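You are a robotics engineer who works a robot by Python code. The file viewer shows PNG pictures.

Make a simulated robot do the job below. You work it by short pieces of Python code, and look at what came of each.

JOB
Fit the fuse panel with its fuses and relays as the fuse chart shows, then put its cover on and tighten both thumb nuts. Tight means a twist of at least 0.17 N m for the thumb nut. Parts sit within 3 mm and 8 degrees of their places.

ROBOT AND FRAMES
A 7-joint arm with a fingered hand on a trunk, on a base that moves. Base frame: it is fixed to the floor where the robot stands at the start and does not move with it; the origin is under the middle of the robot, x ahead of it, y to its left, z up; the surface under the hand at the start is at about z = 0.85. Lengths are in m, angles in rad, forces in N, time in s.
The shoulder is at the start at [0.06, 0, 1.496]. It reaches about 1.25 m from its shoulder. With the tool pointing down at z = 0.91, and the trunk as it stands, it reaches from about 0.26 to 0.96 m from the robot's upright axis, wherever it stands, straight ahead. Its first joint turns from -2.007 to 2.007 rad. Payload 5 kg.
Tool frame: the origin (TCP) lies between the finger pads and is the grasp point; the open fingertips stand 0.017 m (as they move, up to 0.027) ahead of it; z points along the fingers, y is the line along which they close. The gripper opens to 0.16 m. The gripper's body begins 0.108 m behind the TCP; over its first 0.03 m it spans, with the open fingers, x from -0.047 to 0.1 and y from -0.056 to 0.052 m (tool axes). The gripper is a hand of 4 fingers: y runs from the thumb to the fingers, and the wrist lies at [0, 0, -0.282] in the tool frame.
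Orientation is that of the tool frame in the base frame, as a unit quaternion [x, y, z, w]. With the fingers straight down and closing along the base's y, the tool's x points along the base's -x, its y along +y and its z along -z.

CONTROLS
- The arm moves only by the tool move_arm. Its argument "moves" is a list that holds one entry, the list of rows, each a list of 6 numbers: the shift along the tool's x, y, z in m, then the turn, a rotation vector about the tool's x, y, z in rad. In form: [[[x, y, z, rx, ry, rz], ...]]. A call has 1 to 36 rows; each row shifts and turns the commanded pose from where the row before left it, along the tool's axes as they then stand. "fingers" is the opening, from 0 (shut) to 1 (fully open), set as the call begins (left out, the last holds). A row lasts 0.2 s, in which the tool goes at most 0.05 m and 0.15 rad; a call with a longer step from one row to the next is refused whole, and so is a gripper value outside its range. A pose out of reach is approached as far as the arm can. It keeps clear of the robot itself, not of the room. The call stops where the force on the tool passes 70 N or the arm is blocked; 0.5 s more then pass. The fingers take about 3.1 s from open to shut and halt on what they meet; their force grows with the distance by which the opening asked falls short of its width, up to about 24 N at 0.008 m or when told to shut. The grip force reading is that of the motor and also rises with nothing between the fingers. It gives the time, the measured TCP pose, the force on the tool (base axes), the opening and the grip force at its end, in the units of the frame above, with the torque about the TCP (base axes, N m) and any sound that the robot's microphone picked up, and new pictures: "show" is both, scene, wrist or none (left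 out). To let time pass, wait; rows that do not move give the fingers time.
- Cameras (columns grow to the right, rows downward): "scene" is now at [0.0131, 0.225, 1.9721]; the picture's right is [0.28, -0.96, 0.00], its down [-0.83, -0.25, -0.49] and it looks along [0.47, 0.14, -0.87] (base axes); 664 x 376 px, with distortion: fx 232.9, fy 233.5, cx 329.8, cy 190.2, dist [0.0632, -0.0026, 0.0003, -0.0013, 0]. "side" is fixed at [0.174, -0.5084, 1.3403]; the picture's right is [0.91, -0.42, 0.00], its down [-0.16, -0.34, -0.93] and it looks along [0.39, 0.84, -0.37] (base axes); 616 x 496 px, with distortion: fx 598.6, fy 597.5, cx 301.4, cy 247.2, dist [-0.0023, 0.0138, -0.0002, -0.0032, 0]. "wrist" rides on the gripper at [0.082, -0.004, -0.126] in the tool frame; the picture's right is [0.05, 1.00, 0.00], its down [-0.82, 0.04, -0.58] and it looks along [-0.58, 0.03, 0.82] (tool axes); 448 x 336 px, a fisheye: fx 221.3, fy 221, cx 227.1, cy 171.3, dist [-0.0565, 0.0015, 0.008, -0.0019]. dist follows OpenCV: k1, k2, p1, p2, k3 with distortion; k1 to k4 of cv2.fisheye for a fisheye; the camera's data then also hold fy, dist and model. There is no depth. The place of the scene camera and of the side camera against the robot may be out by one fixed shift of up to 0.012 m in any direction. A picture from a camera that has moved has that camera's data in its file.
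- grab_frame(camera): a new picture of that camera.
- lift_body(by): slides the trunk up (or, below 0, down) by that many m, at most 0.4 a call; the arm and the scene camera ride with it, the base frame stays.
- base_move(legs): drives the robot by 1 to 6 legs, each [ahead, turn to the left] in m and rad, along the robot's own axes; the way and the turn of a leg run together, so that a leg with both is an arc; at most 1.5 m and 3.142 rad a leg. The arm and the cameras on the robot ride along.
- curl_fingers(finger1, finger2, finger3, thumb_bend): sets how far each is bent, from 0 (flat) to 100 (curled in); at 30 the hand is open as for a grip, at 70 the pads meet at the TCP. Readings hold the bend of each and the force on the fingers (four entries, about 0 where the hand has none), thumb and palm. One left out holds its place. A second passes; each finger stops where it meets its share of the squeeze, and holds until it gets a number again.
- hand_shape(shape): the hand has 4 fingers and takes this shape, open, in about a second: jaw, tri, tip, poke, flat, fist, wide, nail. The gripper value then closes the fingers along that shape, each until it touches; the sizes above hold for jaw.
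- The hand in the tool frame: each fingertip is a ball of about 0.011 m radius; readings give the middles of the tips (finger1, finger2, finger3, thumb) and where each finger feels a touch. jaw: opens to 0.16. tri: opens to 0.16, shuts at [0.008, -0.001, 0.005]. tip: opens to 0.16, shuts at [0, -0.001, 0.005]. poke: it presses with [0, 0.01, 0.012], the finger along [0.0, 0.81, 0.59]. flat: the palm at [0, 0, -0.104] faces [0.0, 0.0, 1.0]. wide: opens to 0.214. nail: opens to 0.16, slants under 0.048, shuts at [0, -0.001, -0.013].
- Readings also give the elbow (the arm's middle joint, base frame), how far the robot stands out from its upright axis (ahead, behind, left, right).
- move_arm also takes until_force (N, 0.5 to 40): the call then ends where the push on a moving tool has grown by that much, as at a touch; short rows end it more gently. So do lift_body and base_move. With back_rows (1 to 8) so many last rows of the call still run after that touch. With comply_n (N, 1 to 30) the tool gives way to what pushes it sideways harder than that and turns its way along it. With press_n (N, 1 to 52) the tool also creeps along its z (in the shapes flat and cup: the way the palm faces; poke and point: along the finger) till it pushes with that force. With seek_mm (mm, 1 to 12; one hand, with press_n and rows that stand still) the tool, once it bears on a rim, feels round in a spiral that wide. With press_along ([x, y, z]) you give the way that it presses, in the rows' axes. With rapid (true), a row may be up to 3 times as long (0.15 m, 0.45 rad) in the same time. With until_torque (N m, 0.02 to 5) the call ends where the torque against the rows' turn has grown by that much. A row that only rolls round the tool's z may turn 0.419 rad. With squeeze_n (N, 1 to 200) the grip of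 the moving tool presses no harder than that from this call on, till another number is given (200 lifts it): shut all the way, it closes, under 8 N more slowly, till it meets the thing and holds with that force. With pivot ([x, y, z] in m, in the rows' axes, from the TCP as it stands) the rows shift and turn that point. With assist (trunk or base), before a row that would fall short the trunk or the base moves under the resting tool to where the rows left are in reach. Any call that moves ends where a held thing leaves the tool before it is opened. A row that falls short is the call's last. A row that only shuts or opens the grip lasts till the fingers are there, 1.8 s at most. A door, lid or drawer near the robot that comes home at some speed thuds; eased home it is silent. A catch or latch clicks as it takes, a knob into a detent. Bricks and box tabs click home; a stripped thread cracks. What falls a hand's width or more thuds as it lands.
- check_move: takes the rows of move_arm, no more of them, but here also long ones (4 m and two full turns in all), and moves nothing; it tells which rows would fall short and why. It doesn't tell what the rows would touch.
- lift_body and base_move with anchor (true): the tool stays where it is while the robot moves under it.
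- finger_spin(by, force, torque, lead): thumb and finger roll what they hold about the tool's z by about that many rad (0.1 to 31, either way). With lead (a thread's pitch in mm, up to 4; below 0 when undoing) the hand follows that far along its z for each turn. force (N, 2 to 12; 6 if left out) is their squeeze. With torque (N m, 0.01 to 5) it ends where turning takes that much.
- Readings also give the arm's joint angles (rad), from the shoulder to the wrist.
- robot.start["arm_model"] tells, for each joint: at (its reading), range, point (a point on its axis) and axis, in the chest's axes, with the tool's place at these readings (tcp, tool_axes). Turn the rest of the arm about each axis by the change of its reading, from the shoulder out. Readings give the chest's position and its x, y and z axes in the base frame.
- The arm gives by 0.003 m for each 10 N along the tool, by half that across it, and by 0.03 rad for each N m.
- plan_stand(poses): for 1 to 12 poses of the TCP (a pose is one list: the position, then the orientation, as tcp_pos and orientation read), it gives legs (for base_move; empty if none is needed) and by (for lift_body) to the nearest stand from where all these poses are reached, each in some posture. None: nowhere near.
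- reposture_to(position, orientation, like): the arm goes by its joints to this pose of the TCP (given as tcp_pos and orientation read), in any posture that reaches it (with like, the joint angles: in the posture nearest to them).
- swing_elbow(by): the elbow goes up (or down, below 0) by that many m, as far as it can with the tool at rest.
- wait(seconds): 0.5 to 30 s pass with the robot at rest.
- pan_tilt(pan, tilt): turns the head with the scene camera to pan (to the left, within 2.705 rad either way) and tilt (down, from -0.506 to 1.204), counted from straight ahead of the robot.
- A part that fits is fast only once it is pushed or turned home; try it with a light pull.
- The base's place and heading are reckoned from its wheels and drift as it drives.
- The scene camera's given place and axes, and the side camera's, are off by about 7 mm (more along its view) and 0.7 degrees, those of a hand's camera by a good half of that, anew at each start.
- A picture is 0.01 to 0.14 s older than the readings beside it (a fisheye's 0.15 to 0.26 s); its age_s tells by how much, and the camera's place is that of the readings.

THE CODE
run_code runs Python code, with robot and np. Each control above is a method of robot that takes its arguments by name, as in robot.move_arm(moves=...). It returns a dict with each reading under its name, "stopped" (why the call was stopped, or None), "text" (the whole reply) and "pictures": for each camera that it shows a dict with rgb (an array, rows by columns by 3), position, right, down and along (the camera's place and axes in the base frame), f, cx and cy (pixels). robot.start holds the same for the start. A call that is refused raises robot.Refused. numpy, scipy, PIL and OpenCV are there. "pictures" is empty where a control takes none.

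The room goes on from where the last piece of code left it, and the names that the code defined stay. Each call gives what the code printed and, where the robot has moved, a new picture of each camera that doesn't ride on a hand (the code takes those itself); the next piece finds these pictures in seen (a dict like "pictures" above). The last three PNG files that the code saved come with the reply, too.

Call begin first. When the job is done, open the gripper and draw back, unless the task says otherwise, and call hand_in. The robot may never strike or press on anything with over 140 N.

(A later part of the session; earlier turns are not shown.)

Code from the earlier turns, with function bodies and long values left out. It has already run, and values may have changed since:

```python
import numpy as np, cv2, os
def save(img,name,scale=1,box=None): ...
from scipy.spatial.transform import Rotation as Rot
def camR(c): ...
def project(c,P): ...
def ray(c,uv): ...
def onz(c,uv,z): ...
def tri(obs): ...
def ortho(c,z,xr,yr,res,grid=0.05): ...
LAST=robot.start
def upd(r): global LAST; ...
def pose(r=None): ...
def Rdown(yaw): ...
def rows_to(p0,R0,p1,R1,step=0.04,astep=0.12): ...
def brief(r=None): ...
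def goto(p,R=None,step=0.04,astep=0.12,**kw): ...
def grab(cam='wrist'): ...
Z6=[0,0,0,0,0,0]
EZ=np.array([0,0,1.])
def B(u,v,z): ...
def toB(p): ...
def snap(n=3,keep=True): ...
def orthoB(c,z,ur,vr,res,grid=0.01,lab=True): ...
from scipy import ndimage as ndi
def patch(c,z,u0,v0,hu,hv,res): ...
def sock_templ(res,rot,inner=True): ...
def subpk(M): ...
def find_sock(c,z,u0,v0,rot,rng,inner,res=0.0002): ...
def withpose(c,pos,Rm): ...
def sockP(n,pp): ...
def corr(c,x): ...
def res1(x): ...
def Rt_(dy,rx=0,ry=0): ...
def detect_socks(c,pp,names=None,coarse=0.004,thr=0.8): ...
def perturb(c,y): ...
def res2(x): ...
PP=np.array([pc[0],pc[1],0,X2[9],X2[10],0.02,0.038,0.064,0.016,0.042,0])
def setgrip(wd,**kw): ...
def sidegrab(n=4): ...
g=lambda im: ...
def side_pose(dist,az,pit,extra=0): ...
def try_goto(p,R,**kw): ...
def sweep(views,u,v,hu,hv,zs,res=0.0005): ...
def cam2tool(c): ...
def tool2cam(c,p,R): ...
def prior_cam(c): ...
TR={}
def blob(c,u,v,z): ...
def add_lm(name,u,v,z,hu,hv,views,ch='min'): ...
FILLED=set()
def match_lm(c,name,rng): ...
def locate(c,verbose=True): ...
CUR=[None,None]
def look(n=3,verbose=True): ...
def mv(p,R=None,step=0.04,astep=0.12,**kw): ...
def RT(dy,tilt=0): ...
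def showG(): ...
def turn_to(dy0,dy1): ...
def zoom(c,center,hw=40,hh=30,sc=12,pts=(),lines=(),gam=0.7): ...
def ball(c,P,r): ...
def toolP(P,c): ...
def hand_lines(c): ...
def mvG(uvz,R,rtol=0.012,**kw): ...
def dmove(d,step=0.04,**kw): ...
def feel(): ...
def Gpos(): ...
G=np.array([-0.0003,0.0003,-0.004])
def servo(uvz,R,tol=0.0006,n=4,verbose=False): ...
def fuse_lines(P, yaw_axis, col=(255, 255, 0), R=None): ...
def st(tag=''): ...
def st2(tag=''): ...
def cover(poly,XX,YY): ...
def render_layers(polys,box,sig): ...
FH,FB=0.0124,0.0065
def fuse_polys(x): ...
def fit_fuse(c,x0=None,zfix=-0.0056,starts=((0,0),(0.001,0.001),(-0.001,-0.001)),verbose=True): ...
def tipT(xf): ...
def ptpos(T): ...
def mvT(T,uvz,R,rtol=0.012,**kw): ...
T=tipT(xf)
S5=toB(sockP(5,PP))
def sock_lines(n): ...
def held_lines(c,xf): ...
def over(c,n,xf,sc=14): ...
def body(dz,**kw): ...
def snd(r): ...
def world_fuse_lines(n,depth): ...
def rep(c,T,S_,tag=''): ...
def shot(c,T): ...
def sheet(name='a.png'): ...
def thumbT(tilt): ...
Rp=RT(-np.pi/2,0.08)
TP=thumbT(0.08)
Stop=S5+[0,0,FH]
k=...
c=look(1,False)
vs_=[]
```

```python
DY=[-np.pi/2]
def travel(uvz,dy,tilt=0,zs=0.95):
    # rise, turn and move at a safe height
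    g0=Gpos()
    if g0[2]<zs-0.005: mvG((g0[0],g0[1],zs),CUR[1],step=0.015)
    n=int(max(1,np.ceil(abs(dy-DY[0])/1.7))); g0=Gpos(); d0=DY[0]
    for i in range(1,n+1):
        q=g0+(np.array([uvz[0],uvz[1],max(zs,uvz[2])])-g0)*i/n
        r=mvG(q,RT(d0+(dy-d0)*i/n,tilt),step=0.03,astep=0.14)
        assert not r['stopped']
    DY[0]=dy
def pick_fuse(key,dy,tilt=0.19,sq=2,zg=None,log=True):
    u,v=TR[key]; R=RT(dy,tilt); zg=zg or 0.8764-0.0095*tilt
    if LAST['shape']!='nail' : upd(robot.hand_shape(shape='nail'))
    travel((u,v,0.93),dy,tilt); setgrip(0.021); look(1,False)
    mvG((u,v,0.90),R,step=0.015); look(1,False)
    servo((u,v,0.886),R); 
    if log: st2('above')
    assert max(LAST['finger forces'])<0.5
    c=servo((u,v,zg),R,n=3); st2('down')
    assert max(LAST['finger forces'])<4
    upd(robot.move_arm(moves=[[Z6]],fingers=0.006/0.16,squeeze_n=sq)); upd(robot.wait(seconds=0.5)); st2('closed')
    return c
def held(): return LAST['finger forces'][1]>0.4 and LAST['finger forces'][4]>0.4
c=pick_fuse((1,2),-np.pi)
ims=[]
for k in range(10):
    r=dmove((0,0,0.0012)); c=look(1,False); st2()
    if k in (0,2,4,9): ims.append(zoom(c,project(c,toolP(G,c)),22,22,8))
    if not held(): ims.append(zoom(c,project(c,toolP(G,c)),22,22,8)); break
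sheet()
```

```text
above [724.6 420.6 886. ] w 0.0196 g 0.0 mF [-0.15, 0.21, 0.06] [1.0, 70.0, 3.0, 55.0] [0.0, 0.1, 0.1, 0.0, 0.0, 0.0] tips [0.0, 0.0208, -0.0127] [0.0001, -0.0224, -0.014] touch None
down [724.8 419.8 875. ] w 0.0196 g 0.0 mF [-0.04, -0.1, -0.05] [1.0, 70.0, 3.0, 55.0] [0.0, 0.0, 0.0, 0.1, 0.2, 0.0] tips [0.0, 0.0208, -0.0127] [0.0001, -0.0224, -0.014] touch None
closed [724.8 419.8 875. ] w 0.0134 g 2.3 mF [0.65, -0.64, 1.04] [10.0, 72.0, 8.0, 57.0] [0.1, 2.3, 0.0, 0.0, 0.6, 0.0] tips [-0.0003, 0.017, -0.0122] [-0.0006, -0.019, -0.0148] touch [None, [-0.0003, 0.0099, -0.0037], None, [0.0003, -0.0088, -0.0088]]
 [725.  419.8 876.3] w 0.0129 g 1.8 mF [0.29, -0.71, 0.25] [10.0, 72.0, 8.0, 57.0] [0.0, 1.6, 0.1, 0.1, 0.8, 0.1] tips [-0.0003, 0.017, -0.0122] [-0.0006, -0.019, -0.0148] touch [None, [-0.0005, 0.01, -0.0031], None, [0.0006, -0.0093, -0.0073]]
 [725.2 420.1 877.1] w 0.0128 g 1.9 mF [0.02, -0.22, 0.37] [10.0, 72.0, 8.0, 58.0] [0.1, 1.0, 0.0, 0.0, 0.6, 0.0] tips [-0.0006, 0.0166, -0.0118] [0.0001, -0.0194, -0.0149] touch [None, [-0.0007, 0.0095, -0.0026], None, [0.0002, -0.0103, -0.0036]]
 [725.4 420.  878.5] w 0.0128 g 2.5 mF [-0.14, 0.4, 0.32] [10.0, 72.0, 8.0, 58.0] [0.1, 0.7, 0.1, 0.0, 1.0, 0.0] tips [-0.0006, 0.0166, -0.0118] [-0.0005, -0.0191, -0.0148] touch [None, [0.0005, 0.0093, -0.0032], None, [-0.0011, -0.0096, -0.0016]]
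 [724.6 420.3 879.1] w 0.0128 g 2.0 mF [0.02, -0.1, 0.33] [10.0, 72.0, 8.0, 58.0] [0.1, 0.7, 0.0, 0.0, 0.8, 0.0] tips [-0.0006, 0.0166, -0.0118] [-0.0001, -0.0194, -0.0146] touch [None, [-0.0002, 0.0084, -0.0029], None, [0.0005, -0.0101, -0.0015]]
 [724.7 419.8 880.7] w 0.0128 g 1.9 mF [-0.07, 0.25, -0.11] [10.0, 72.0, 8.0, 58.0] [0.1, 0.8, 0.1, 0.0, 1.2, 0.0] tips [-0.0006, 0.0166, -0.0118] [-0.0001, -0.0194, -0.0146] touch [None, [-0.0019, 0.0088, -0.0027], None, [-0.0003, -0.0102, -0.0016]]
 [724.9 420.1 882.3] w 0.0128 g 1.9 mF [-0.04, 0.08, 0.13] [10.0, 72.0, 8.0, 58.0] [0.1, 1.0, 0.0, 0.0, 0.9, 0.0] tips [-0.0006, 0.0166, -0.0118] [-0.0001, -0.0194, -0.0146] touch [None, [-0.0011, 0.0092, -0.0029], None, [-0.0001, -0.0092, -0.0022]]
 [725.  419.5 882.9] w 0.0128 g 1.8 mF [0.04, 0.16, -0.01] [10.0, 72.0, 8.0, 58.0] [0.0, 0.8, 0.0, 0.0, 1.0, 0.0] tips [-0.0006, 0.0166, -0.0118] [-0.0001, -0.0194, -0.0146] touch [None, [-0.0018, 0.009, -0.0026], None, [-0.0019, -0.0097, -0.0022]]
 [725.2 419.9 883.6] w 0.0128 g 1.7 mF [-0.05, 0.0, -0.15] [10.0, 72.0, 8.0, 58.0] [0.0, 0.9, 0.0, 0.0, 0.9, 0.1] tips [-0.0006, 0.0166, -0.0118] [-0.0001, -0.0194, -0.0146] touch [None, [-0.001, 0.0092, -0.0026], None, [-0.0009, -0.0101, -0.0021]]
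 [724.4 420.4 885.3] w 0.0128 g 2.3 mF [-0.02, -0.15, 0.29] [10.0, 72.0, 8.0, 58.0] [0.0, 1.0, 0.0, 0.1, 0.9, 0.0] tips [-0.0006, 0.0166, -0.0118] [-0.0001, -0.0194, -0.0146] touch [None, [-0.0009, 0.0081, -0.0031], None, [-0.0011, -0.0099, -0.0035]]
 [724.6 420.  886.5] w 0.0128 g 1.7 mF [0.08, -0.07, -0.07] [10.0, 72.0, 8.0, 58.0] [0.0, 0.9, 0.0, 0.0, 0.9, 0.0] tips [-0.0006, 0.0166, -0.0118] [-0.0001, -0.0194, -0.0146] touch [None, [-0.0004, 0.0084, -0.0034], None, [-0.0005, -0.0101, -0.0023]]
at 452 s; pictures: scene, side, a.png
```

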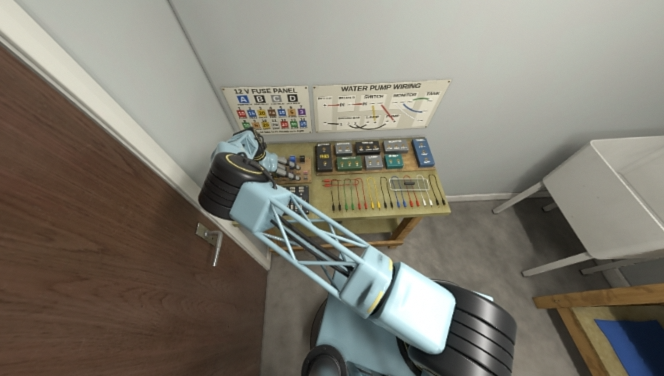

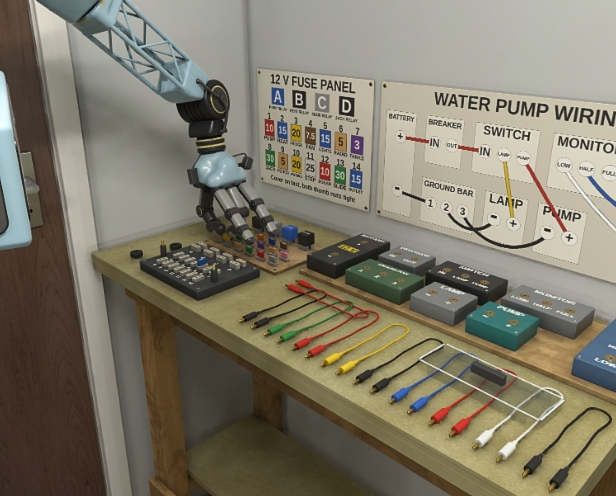

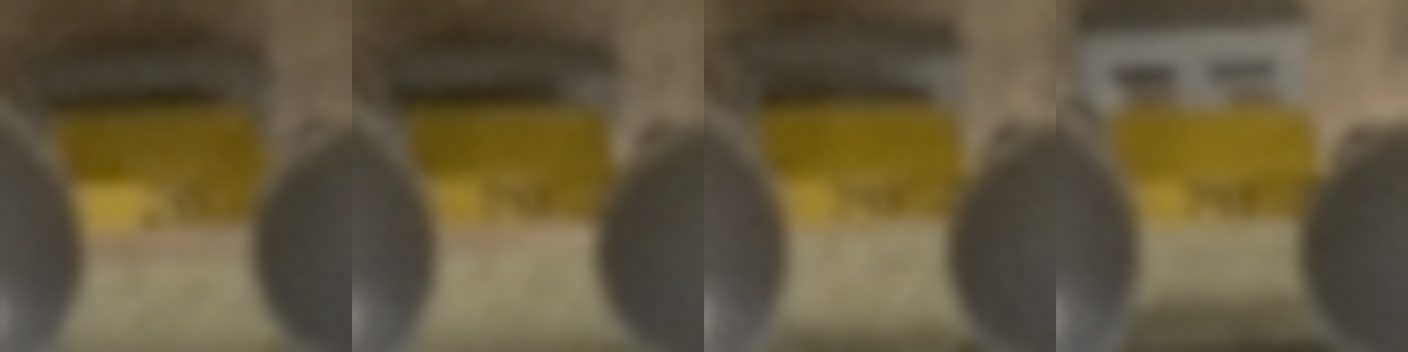

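```python
print('elbow B',toB(np.array(LAST['elbow'])),LAST['joint angles'])
def firm(sq=6):
    upd(robot.move_arm(moves=[[Z6]],fingers=0.006/0.16,squeeze_n=sq)); upd(robot.wait(seconds=1.0)); st2('firm')
    upd(robot.curl_fingers(finger1=0,finger3=0)); upd(robot.wait(seconds=1.0)); st2('curl')
dmove((0,0,0.035),step=0.005); firm()
def measure_held(dy=-np.pi/2):
    travel((0.57,0.24,0.95),dy); c=look(6,False); st2('meas')
    tz=[]
    for i in range(4): upd(robot.wait(seconds=0.5)); tz.append([LAST['touch'][1],LAST['touch'][3]])
    print('  touch mean',(np.mean(tz,0)*1000).round(1).tolist())
    xf,vis=fit_fuse(c,zfix=-0.006); return xf,vis
xf,vis=measure_held(); save(vis,'a.png',1.4)
print('elbow B',toB(np.array(LAST['elbow'])),LAST['joint angles'])
```

```text
elbow B [0.3513 0.3856 1.4242] [-1.33, 1.417, -0.707, 1.129, 0.712, 0.946, 1.862]
firm [724.6 420.  921.5] w 0.0107 g 5.9 mF [-0.17, 0.44, -0.1] [27.0, 72.0, 25.0, 58.0] [0.0, 4.9, 0.0, 0.0, 5.1, 0.1] tips [0.0001, 0.0168, -0.0123] [-0.0001, -0.0194, -0.0146] touch [None, [-0.0018, 0.0077, -0.0021], None, [0.0005, -0.0101, -0.0018]]
curl [724.6 420.  921.5] w 0.1154 g 4.7 mF [0.0, -0.01, 0.29] [16.0, 72.0, 15.0, 58.0] [0.1, 5.0, 0.0, 0.0, 5.1, 0.0] tips [0.0001, 0.0168, -0.0123] [-0.0001, -0.0194, -0.0146] touch [None, [-0.0003, 0.0094, -0.0023], None, [0.0003, -0.0095, -0.0027]]
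meas [569.  242.2 950.3] w 0.1154 g 4.4 mF [-0.44, -0.06, 0.18] [16.0, 72.0, 15.0, 58.0] [0.0, 4.7, 0.1, 0.1, 4.6, 0.1] tips [0.0001, 0.0168, -0.0123] [-0.0001, -0.0194, -0.0146] touch [None, [-0.0003, 0.009, -0.0022], None, [0.0006, -0.0105, -0.0023]]
  touch mean [[-1.0, 8.6, -2.2], [-0.4, -9.7, -2.2]]
  fit top [-0.74 -1.68 -6.  ] rot deg [ 2.  -0.7 -1.2] tip [-0.99 -2.32 12.89] sig 0.87 rms 14.3
elbow B [0.4052 0.2028 1.6572] [-0.918, 0.888, -0.127, 1.995, 0.368, 0.283, 0.15]
at 464 s; pictures: scene, side, a.png
```

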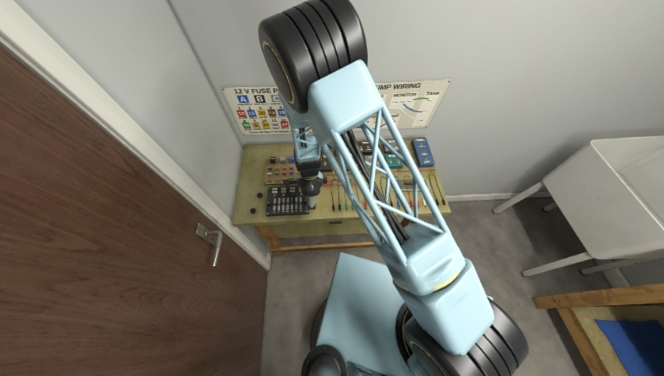

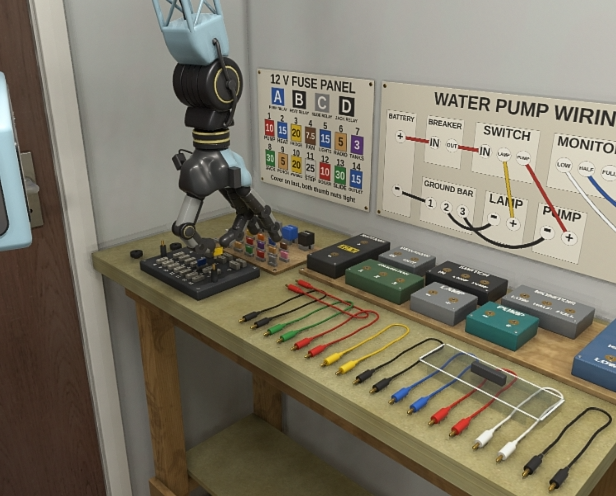

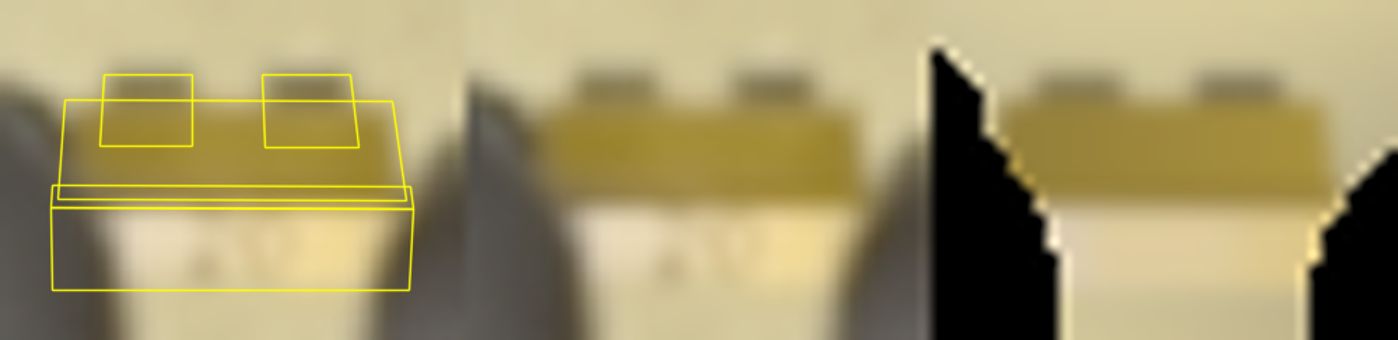

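```python
def curl_out():
    for i in range(5):
        if max(LAST['bend'][0],LAST['bend'][2])<=4: break
        upd(robot.curl_fingers(finger1=0,finger3=0)); upd(robot.wait(seconds=0.5))
    print('  bend',LAST['bend'],LAST['finger forces'])
curl_out()
def align(T,target,R,tol=0.0003,n=10,ztol=0.0007):
    for k in range(n):
        e=ptpos(T)-target
        if k>0 and np.abs(e[:2]).max()<tol and abs(e[2])<ztol: break
        mvT(T,target,R,step=0.005); c=look(1,False)
    e=ptpos(T)-target; print('  aligned in',k,(e*1000).round(2)); return c
def touch_depth(n,xf,dy):
    T=tipT(xf); R=RT(dy)*Rot.from_rotvec(xf[3:6]).inv(); S_=toB(sockP(n,PP))
    mvT(T,S_+[0,0.0027,0.06],R,step=0.03); look(1,False)
    mvT(T,S_+[0,0.0027,0.012],R,step=0.012); look(1,False)
    align(T,S_+[0,0.0027,0.0035],R,tol=0.0006,n=4)
    f0=np.array(LAST['finger forces']); data=[]
    for k in range(14):
        body(-0.0006); c=look(1,False); F=LAST['mean force'][2]; data.append((ptpos(T)[2]-S_[2],F)); rep(c,T,S_)
        if F>2.0: break
    return data,c
data,c=touch_depth(3,xf,-np.pi/2)
save(over(c,3,xf),'a.png')
```

```text
bend [2.0, 72.0, 0.0, 58.0] [0.0, 4.7, 0.0, 0.0, 4.8, 0.0]
  aligned in 1 [ 0.26  0.44 -0.51]
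 [0.26 3.14 2.99] F [0.1 0.2 0.2] ff 4.5 4.7 touch ([-0.0007, 0.0093, -0.0016], [-0.0007, -0.01, -0.0024]) tips [0.0168, -0.0123] [-0.0194, -0.0146] []
 [0.42 3.42 1.68] F [ 0.1 -0.5 -0.2] ff 4.6 4.6 touch ([-0.0015, 0.0088, -0.0018], [-0.0005, -0.01, -0.0016]) tips [0.0168, -0.0123] [-0.0194, -0.0146] []
 [0.43 3.43 1.69] F [-0.3 -0.   0. ] ff 4.6 4.6 touch ([-0.0007, 0.0085, -0.0026], [0.0005, -0.0099, -0.0026]) tips [0.0168, -0.0123] [-0.0194, -0.0146] []
 [-0.21  3.06  0.4 ] F [-0.   0.4  0.6] ff 5.0 5.2 touch ([0.0004, 0.0095, -0.0021], [-0.0008, -0.0101, -0.0021]) tips [0.0168, -0.0123] [-0.0194, -0.0146] []
 [-0.21  3.08  0.21] F [-0.4 -0.2  0.4] ff 4.8 4.3 touch ([-0.0004, 0.0092, -0.0026], [-0.0011, -0.0103, -0.0022]) tips [0.015, -0.0117] [-0.0194, -0.0146] []
 [-0.19  3.4  -0.6 ] F [0.2 0.2 1.2] ff 0.8 0.6 touch ([-0.0011, 0.0041, -0.0048], [-0.0009, -0.0064, -0.0037]) tips [0.0096, -0.015] [-0.0154, -0.0164] []
 [-0.12  3.38 -0.72] F [-0.4 -0.2  0.8] ff 0.6 0.4 touch ([0.0, 0.0043, -0.0048], [-0.0016, -0.0061, -0.0039]) tips [0.0096, -0.015] [-0.0154, -0.0164] []
 [-0.13  2.72 -1.36] F [-0.6  0.1  1.9] ff 1.9 0.7 touch ([0.0011, 0.0053, -0.0061], [0.0004, -0.0075, -0.005]) tips [0.0087, -0.015] [-0.0159, -0.0163] []
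 [-0.13  3.01 -1.65] F [-0.7  0.2  3.1] ff 2.7 1.4 touch ([-0.0001, 0.007, -0.006], [-0.0006, -0.0074, -0.0051]) tips [0.0083, -0.0162] [-0.0159, -0.0163] []
at 484 s; pictures: scene, side, a.png
```

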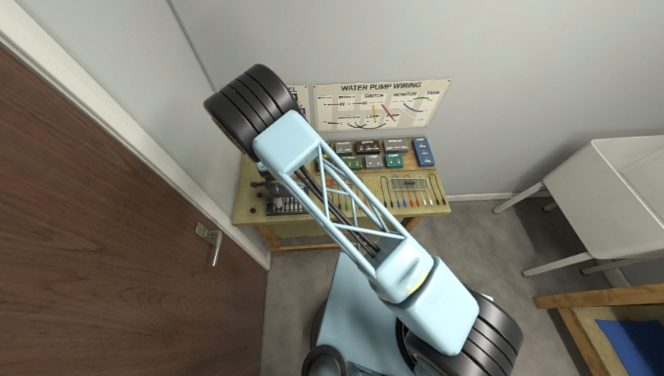

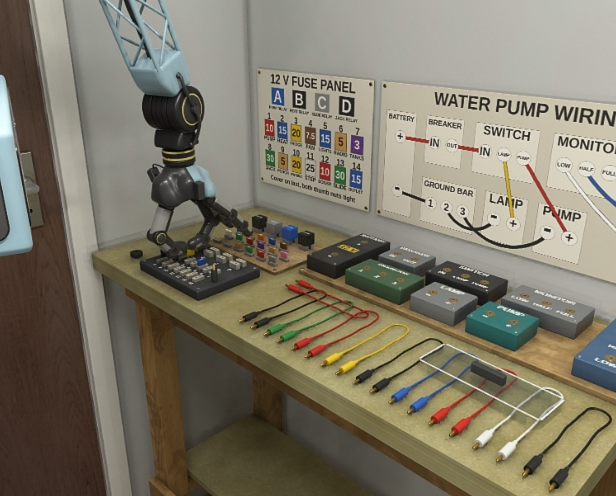

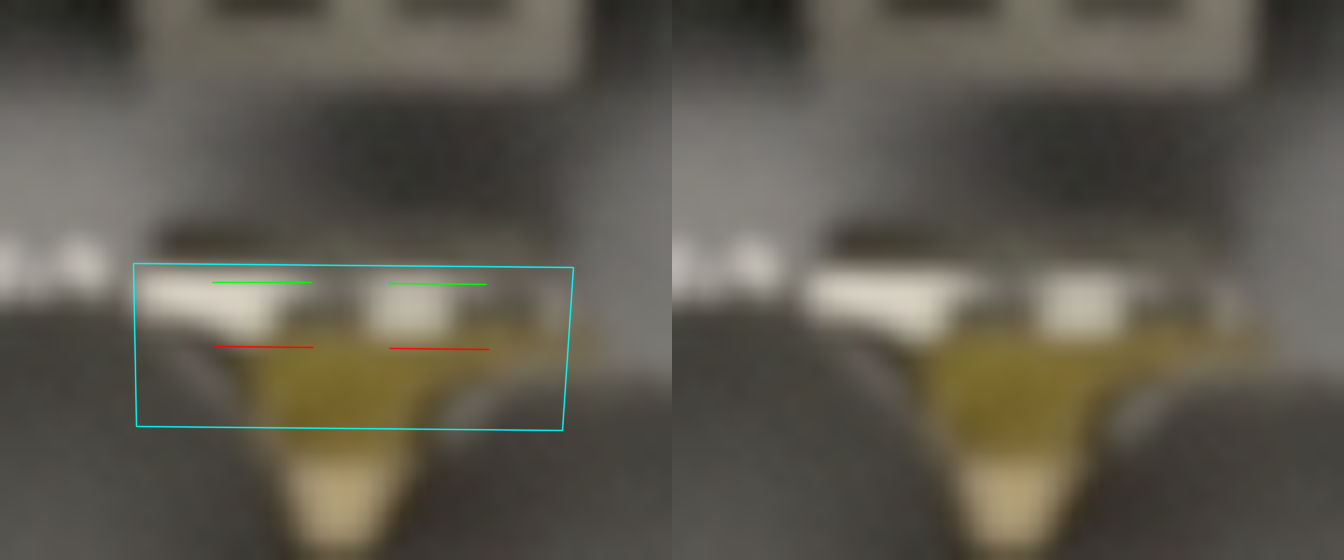

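```python
S3=toB(sockP(3,PP)); T=tipT(xf)
def view3(c,n=3,sc=10): 
    return zoom(c,project(c,sockP(n,PP)+EZ*0.006),24,22,sc,lines=sock_lines(n),gam=0.6)
ims=[]; c=look(4,False); rep(c,T,S3); ims.append(view3(c))
for k in range(2):
    dmove((-0.001,0,0)); c=look(4,False); rep(c,T,S3); ims.append(view3(c))
save(np.hstack(ims),'a.png')
cs_=sidegrab(6); save(zoom(cs_,project(cs_,sockP(3,PP))+[0,-5],30,25,16),'b.png')
```

```text
[-0.12  3.   -1.66] F [-0.6 -0.   2.7] ff 2.4 1.4 touch ([-0.0001, 0.0067, -0.0062], [-0.0001, -0.0072, -0.0049]) tips [0.0083, -0.0162] [-0.0159, -0.0163] []
 [-0.9   3.31 -1.54] F [ 0.3 -0.4  1.7] ff 1.7 0.4 touch ([0.0008, 0.0078, -0.0053], [0.0008, -0.0064, -0.0039]) tips [0.0085, -0.0147] [-0.0151, -0.0164] []
 [-1.64  2.76 -1.89] F [0.5 0.2 2.8] ff 3.1 1.3 touch ([-0.0002, 0.0085, -0.0065], [-0.0005, -0.0068, -0.0035]) tips [0.0093, -0.0162] [-0.016, -0.0162] []
at 487 s; pictures: scene, side, a.png, b.png
```

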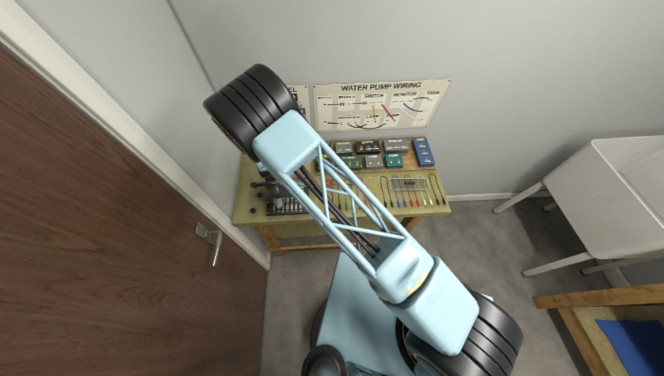

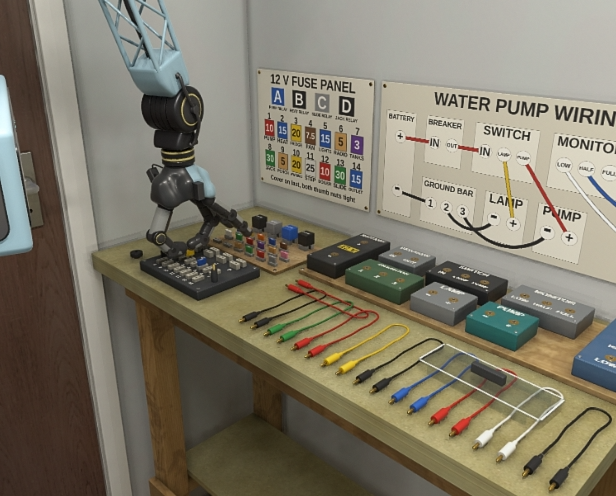

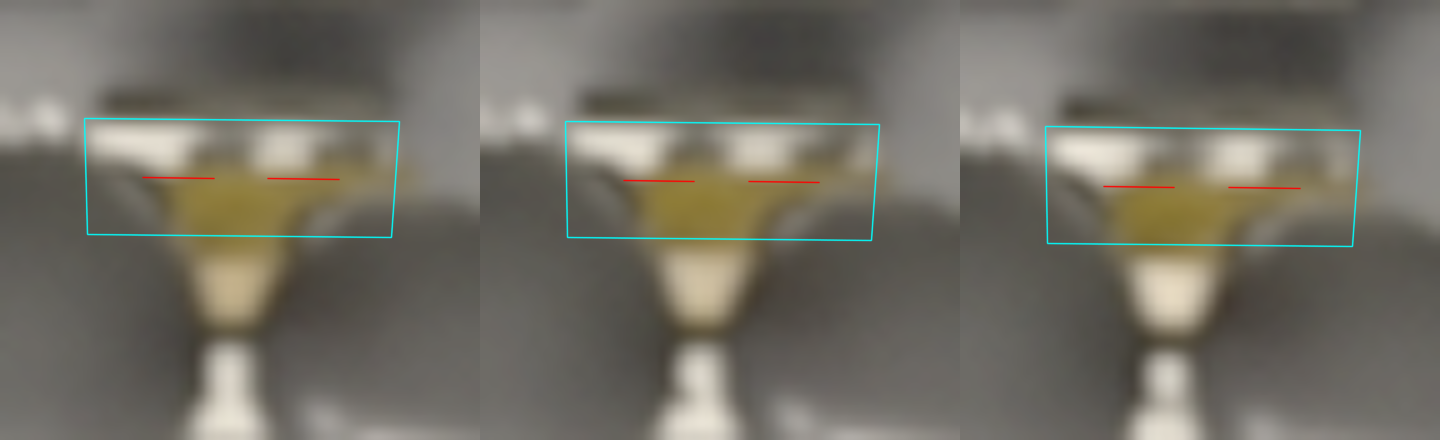

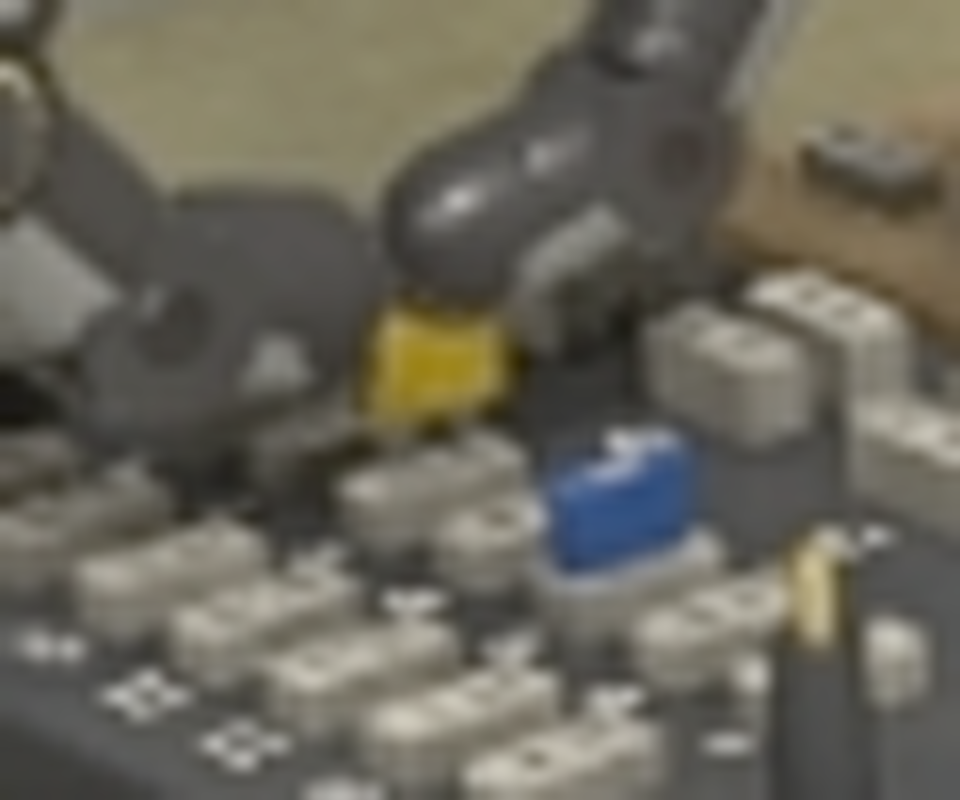

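```python
def blades(c,n=3):
    # profile of the socket's top just in front of the fuse
    S_=toB(sockP(n,PP)); P,us,vs,_=patch(c,S_[2],S_[0],S_[1]+0.002,0.014,0.005,0.0001)
    return P,us,vs
ims=[]; ors=[]
def oview(c,n=3):
    S_=toB(sockP(n,PP)); im=orthoB(c,S_[2],(S_[0]-0.014,S_[0]+0.014),(S_[1]-0.012,S_[1]+0.007),0.00007,0); im=g(im).copy()
    q=lambda du,dv:(int((0.007-dv)/0.00007),int((0.014-du)/0.00007))
    for s_ in (-1,1): cv2.rectangle(im,q(s_*0.00205,-0.0004),q(s_*0.00725,0.0004),(255,0,0),1)
    for dv in (0.001,0.002,0.003,0.004): cv2.line(im,q(0.0003,dv),q(-0.0003,dv),(0,0,255),1)
    return im
ors.append(oview(c))
for k in range(3):
    dmove((-0.001,0,0)); c=look(4,False); rep(c,T,S3); ors.append(oview(c))
save(np.hstack(ors),'a.png',1.3)
```

```text
[-2.95  2.41 -1.97] F [ 0.7 -0.2  3.5] ff 3.5 0.7 touch ([-0.0005, 0.0097, -0.006], [-0.0001, -0.005, -0.0053]) tips [0.0093, -0.0162] [-0.016, -0.0162] []
 [-3.82  2.71 -1.81] F [0.2 0.2 1.6] ff 1.9 0.4 touch ([-0.0005, 0.0084, -0.0065], [0.0004, -0.0053, -0.004]) tips [0.0093, -0.0162] [-0.016, -0.0162] []
 [-4.42  2.98 -2.03] F [ 0.6 -0.3  3.1] ff 3.5 0.9 touch ([-0.0004, 0.0091, -0.0061], [0.001, -0.0055, -0.0043]) tips [0.0093, -0.0162] [-0.016, -0.0162] []
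at 490 s; pictures: scene, side, a.png
```

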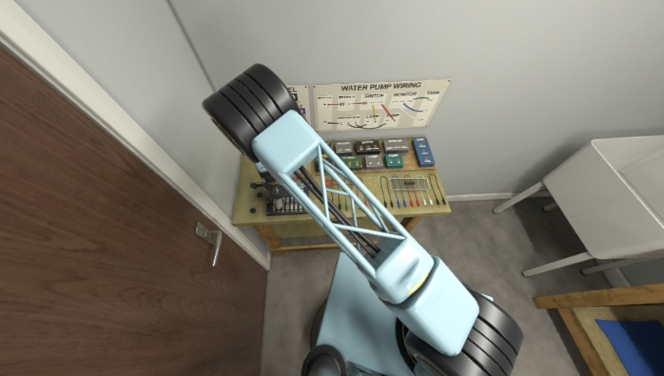

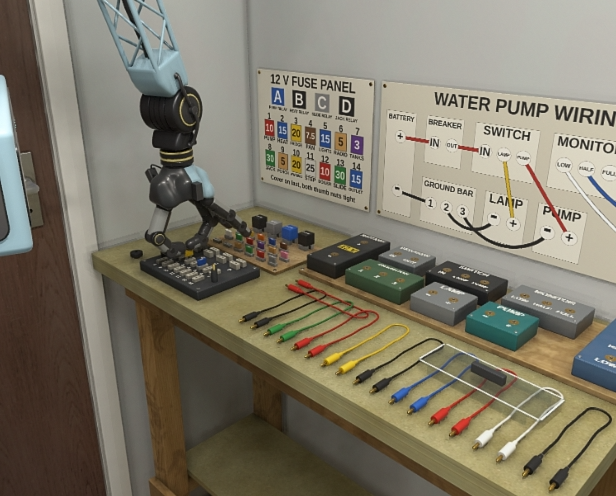

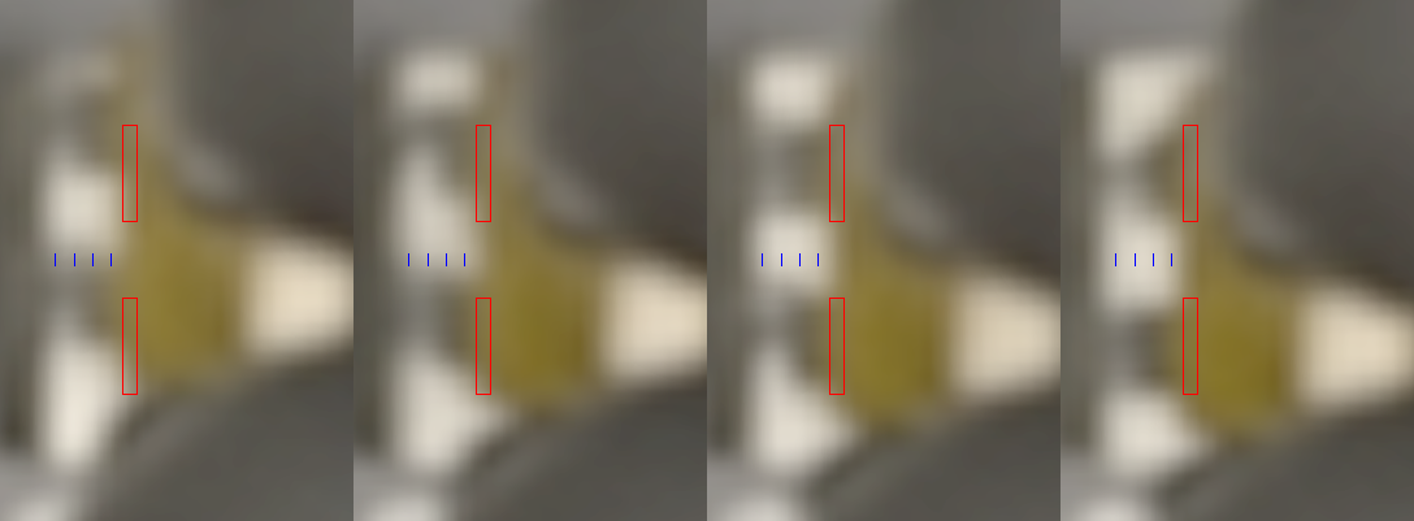

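```python
def edges(c,n=3,uc=0.0):
    S_=toB(sockP(n,PP)); P,us,vs,_=patch(c,S_[2],S_[0]+uc,S_[1]-0.003,0.0008,0.009,0.0001)
    b=P[...,2].mean(0); d_=np.gradient(ndi.gaussian_filter1d(b,3)); vv=(vs-S_[1])*1000
    m1=(vv>-4)&(vv<2.8); m2=(vv<-4.5)
    v1=vv[m1][d_[m1].argmax()]; v2=vv[m2][d_[m2].argmin()]
    return round(v1+1.6,2),round(v2+9.2,2)
print(edges(c))
u_c=ptpos(T)[0]-S3[0]+0.0003
ors=[]
for k in range(4):
    e=ptpos(T)-S3
    du=u_c+(0.0014 if k%2==0 else -0.0014)-e[0]
    dmove((du,-0.0004,0),step=0.001); c=look(4,False); rep(c,T,S3); ed=edges(c,uc=0.0008 if k%2==0 else -0.0008); print('   foot,top',ed); ors.append(oview(c))
    if abs(ed[0]-ed[1])>1.3 or LAST['mean force'][2]<0.8: break
save(np.hstack(ors),'a.png',1.3)
```

```text
(np.float64(2.3), np.float64(-1.5))
 [-3.47  2.25 -1.54] F [-0.6 -0.1  1.8] ff 1.7 0.5 touch ([0.0006, 0.0076, -0.0054], [0.0012, -0.0063, -0.0039]) tips [0.0093, -0.0162] [-0.0151, -0.0161] []
   foot,top (np.float64(1.7), np.float64(4.4))
at 492 s; pictures: scene, side, a.png
```

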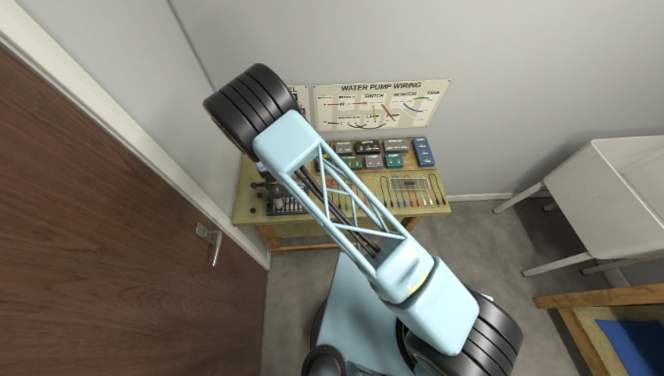

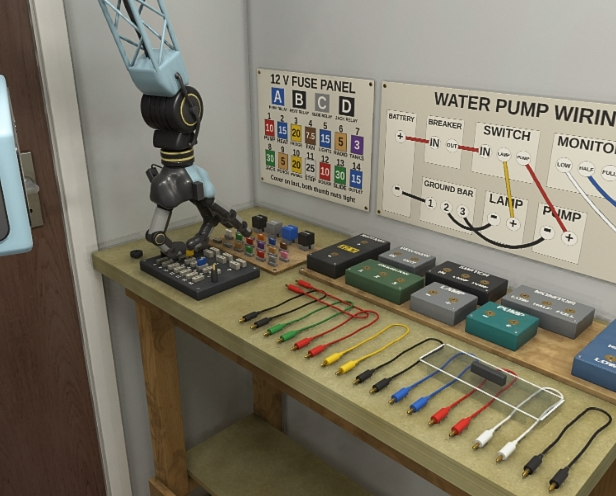

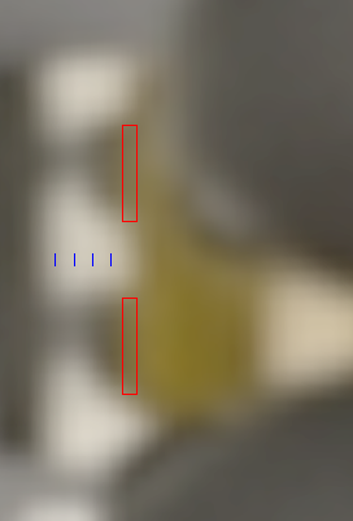

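```python
def ed2(c): return edges(c,uc=0.0)[0],edges(c,uc=-0.0045)[1]
print(ed2(c))
ors=[]
for k in range(1,5):
    e=ptpos(T)-S3
    du=u_c+(0.0012 if k%2==0 else -0.0012)-e[0]
    dmove((du,-0.0004,0),step=0.001); c=look(4,False); rep(c,T,S3); ed=ed2(c); print('   foot,top',ed); ors.append(oview(c))
    if abs(ed[0]-ed[1])>1.3 or LAST['mean force'][2]<0.8 or ed[0]<0.4: break
save(np.hstack(ors),'a.png',1.3)
```

```text
(np.float64(1.5), np.float64(1.8))
 [-4.05  2.49 -1.93] F [0.2 0.1 3.1] ff 3.4 0.9 touch ([0.0004, 0.0093, -0.0062], [0.0005, -0.0058, -0.0047]) tips [0.0093, -0.0162] [-0.0155, -0.0156] []
   foot,top (np.float64(1.9), np.float64(2.4))
 [-3.94  1.75 -1.74] F [0.6 0.4 1.8] ff 2.0 0.5 touch ([0.0006, 0.0091, -0.0062], [-0.0019, -0.0073, -0.0038]) tips [0.0093, -0.0162] [-0.0155, -0.0156] []
   foot,top (np.float64(1.4), np.float64(1.5))
STOPPED stopped in row 2: the held thing left the tool; the commanded pose is now the measured one
 [-4.93  1.42 -2.03] F [-0.1  0.2  1. ] ff 0.7 0.2 touch ([-0.0021, 0.0043, -0.0064], None) tips [0.0091, -0.0154] [-0.0145, -0.0163] []
   foot,top (np.float64(-0.3), np.float64(0.3))
at 496 s; pictures: scene, side, a.png
```

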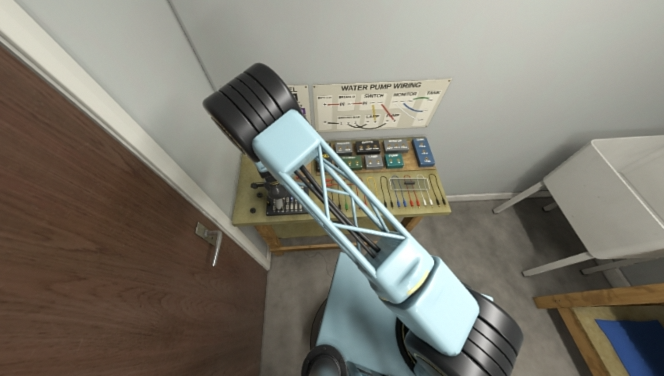

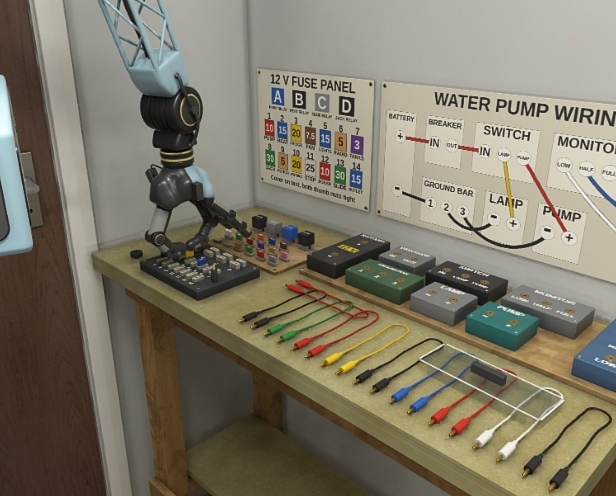

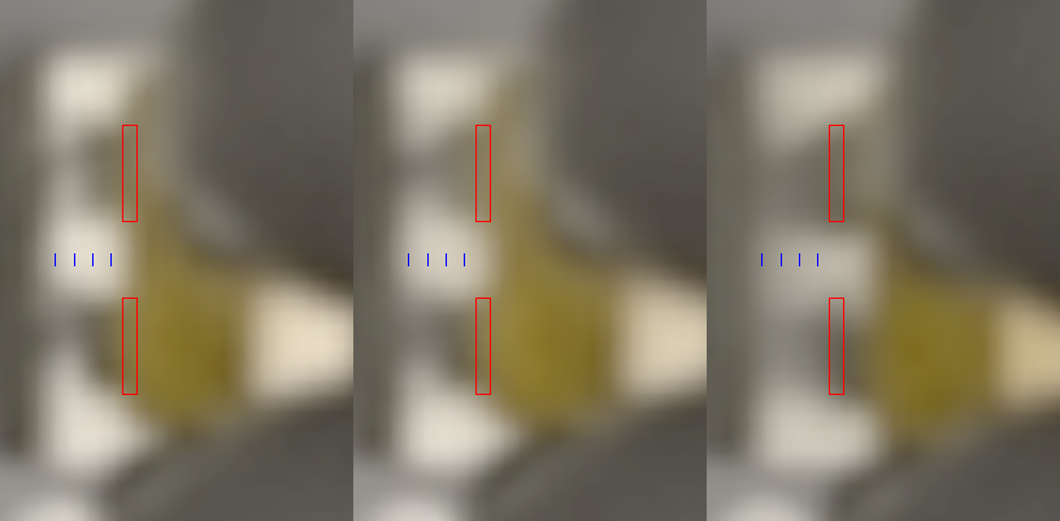

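```python
ors=[]
for k in range(8):
    r=body(-0.001); print(snd(r),end=''); c=look(3,False); rep(c,T,S3); ed=ed2(c); print('   foot,top',ed); ors.append(oview(c))
    if LAST['mean force'][2]>9: break
save(np.hstack(ors),'a.png',min(1.3,1500/(272*len(ors))))
```

```text
[] [-4.91  1.42 -2.02] F [-0.1  0.   0.4] ff 0.7 0.0 touch ([-0.0017, 0.0051, -0.0046], None) tips [0.0091, -0.0154] [-0.0145, -0.0163] []
   foot,top (np.float64(-0.3), np.float64(0.3))
[] [-4.51  1.39 -2.63] F [0.2 0.1 2.6] ff 2.4 0.2 touch ([-0.0022, 0.004, -0.0065], None) tips [0.009, -0.0163] [-0.0145, -0.0163] []
   foot,top (np.float64(0.0), np.float64(0.6))
[] [-4.83  1.04 -3.49] F [1.  0.2 3.7] ff 3.4 0.1 touch ([-0.0007, 0.0063, -0.0058], None) tips [0.009, -0.0163] [-0.0145, -0.0163] []
   foot,top (np.float64(0.3), np.float64(0.8))
[] [-4.56  1.51 -3.91] F [ 0.4 -0.1  4.5] ff 4.0 0.6 touch ([-0.0022, 0.0051, -0.007], [-0.0003, -0.0062, -0.0071]) tips [0.0084, -0.0162] [-0.0145, -0.0163] []
   foot,top (np.float64(0.8), np.float64(0.7))
[] [-4.84  1.6  -4.9 ] F [1.3 0.  5.2] ff 4.9 1.1 touch ([-0.0011, 0.0045, -0.0073], [0.0002, -0.0063, -0.0087]) tips [0.0074, -0.0167] [-0.0145, -0.0163] []
   foot,top (np.float64(0.4), np.float64(1.1))
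[] [-4.43  1.53 -5.58] F [-0.3  0.2  5.6] ff 4.3 2.0 touch ([-0.002, 0.0019, -0.0089], [-0.0002, -0.0049, -0.008]) tips [0.0074, -0.0167] [-0.0145, -0.0163] []
   foot,top (np.float64(0.3), np.float64(0.5))
[] [-4.85  1.06 -6.3 ] F [0.5 0.2 6. ] ff 5.4 0.8 touch ([-0.0013, 0.0046, -0.009], [-0.0002, -0.0053, -0.0115]) tips [0.0079, -0.0178] [-0.0145, -0.0163] []
   foot,top (np.float64(0.8), np.float64(0.3))
[] [-4.43  1.34 -6.96] F [ 0.2 -0.3  7.1] ff 6.1 1.5 touch ([-0.0028, 0.0017, -0.0102], [-0.0003, -0.0051, -0.0113]) tips [0.0079, -0.0178] [-0.0145, -0.0163] []
   foot,top (np.float64(0.4), np.float64(0.6))
at 507 s; pictures: scene, side, a.png
```

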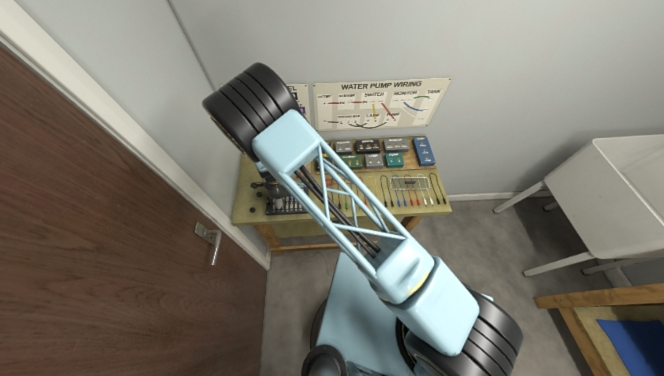

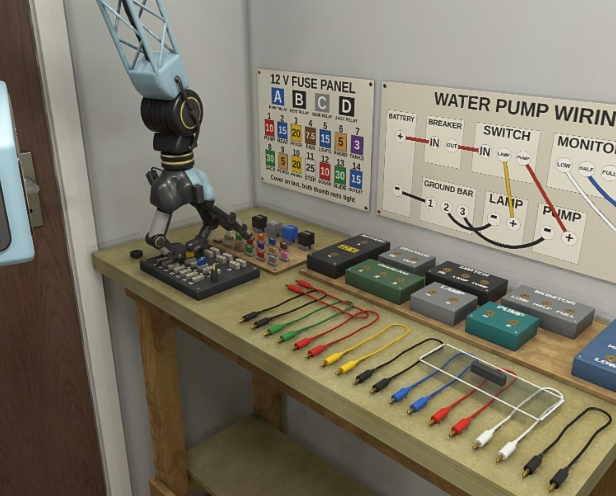

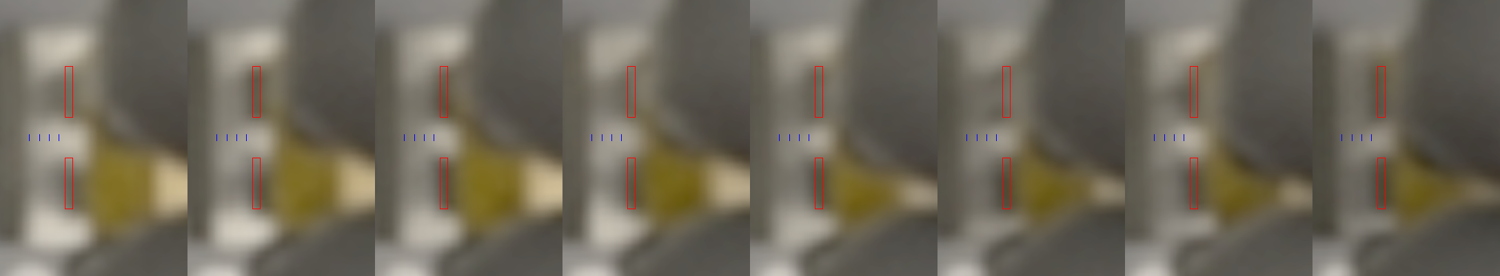

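```python
ors=[]
dmove((-0.0015,-0.0004,0),step=0.0008); c=look(3,False); rep(c,T,S3); print('   foot,top',ed2(c)); ors.append(oview(c))
for k in range(6):
    r=body(-0.001); print(snd(r),end=''); c=look(3,False); rep(c,T,S3); ed=ed2(c); print('   foot,top',ed); ors.append(oview(c))
    if LAST['mean force'][2]>12: break
save(np.hstack(ors),'a.png',min(1.3,1500/(272*len(ors))))
cs_=sidegrab(6); save(zoom(cs_,project(cs_,sockP(3,PP))+[0,-5],30,25,16),'b.png')
```

```text
[-5.78  0.28 -8.04] F [1.8 0.1 6.9] ff 6.7 0.0 touch ([-0.0007, 0.0049, -0.0101], None) tips [0.0077, -0.019] [-0.0145, -0.0163] []
   foot,top (np.float64(0.4), np.float64(3.1))
[] [-5.59  0.48 -9.37] F [0.5 0.3 5. ] ff 5.1 0.8 touch ([-0.0024, 0.0028, -0.0125], [0.0003, -0.0027, -0.0149]) tips [0.0057, -0.0197] [-0.0145, -0.0163] []
   foot,top (np.float64(0.7), np.float64(4.3))
[] [-5.52  0.67 -9.74] F [ 1.7 -0.2  6.7] ff 7.3 1.0 touch ([-0.0025, 0.0054, -0.012], [-0.0002, -0.0033, -0.0148]) tips [0.0057, -0.0197] [-0.0145, -0.0163] []
   foot,top (np.float64(1.0), np.float64(3.9))
[] [ -5.44   0.64 -10.07] F [ 1.7 -0.1  7.6] ff 7.9 1.1 touch ([-0.0022, 0.0055, -0.0115], [-0.0003, -0.0032, -0.0151]) tips [0.0057, -0.0197] [-0.0145, -0.0163] []
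   foot,top (np.float64(0.4), np.float64(3.8))
[] [ -5.08   0.86 -10.7 ] F [ 2.2 -0.7  8.6] ff 8.8 1.2 touch ([-0.0018, 0.0043, -0.0134], [-0.0007, -0.0043, -0.0153]) tips [0.0057, -0.0209] [-0.0145, -0.0163] []
   foot,top (np.float64(1.0), np.float64(4.4))
[] [ -4.92   0.41 -10.96] F [ 1.9 -0.1  9.3] ff 9.6 1.5 touch ([-0.0015, 0.0041, -0.0131], [-0.0003, -0.0041, -0.0151]) tips [0.0057, -0.0209] [-0.0145, -0.0163] []
   foot,top (np.float64(0.7), np.float64(4.5))
[] [ -4.39   0.67 -11.83] F [ 2.  -0.4 10.6] ff 10.8 2.0 touch ([-0.0021, 0.0047, -0.0121], [-0.0003, -0.0043, -0.0146]) tips [0.0056, -0.0217] [-0.0145, -0.0163] []
   foot,top (np.float64(1.4), np.float64(4.2))
at 518 s; pictures: scene, side, a.png, b.png
```

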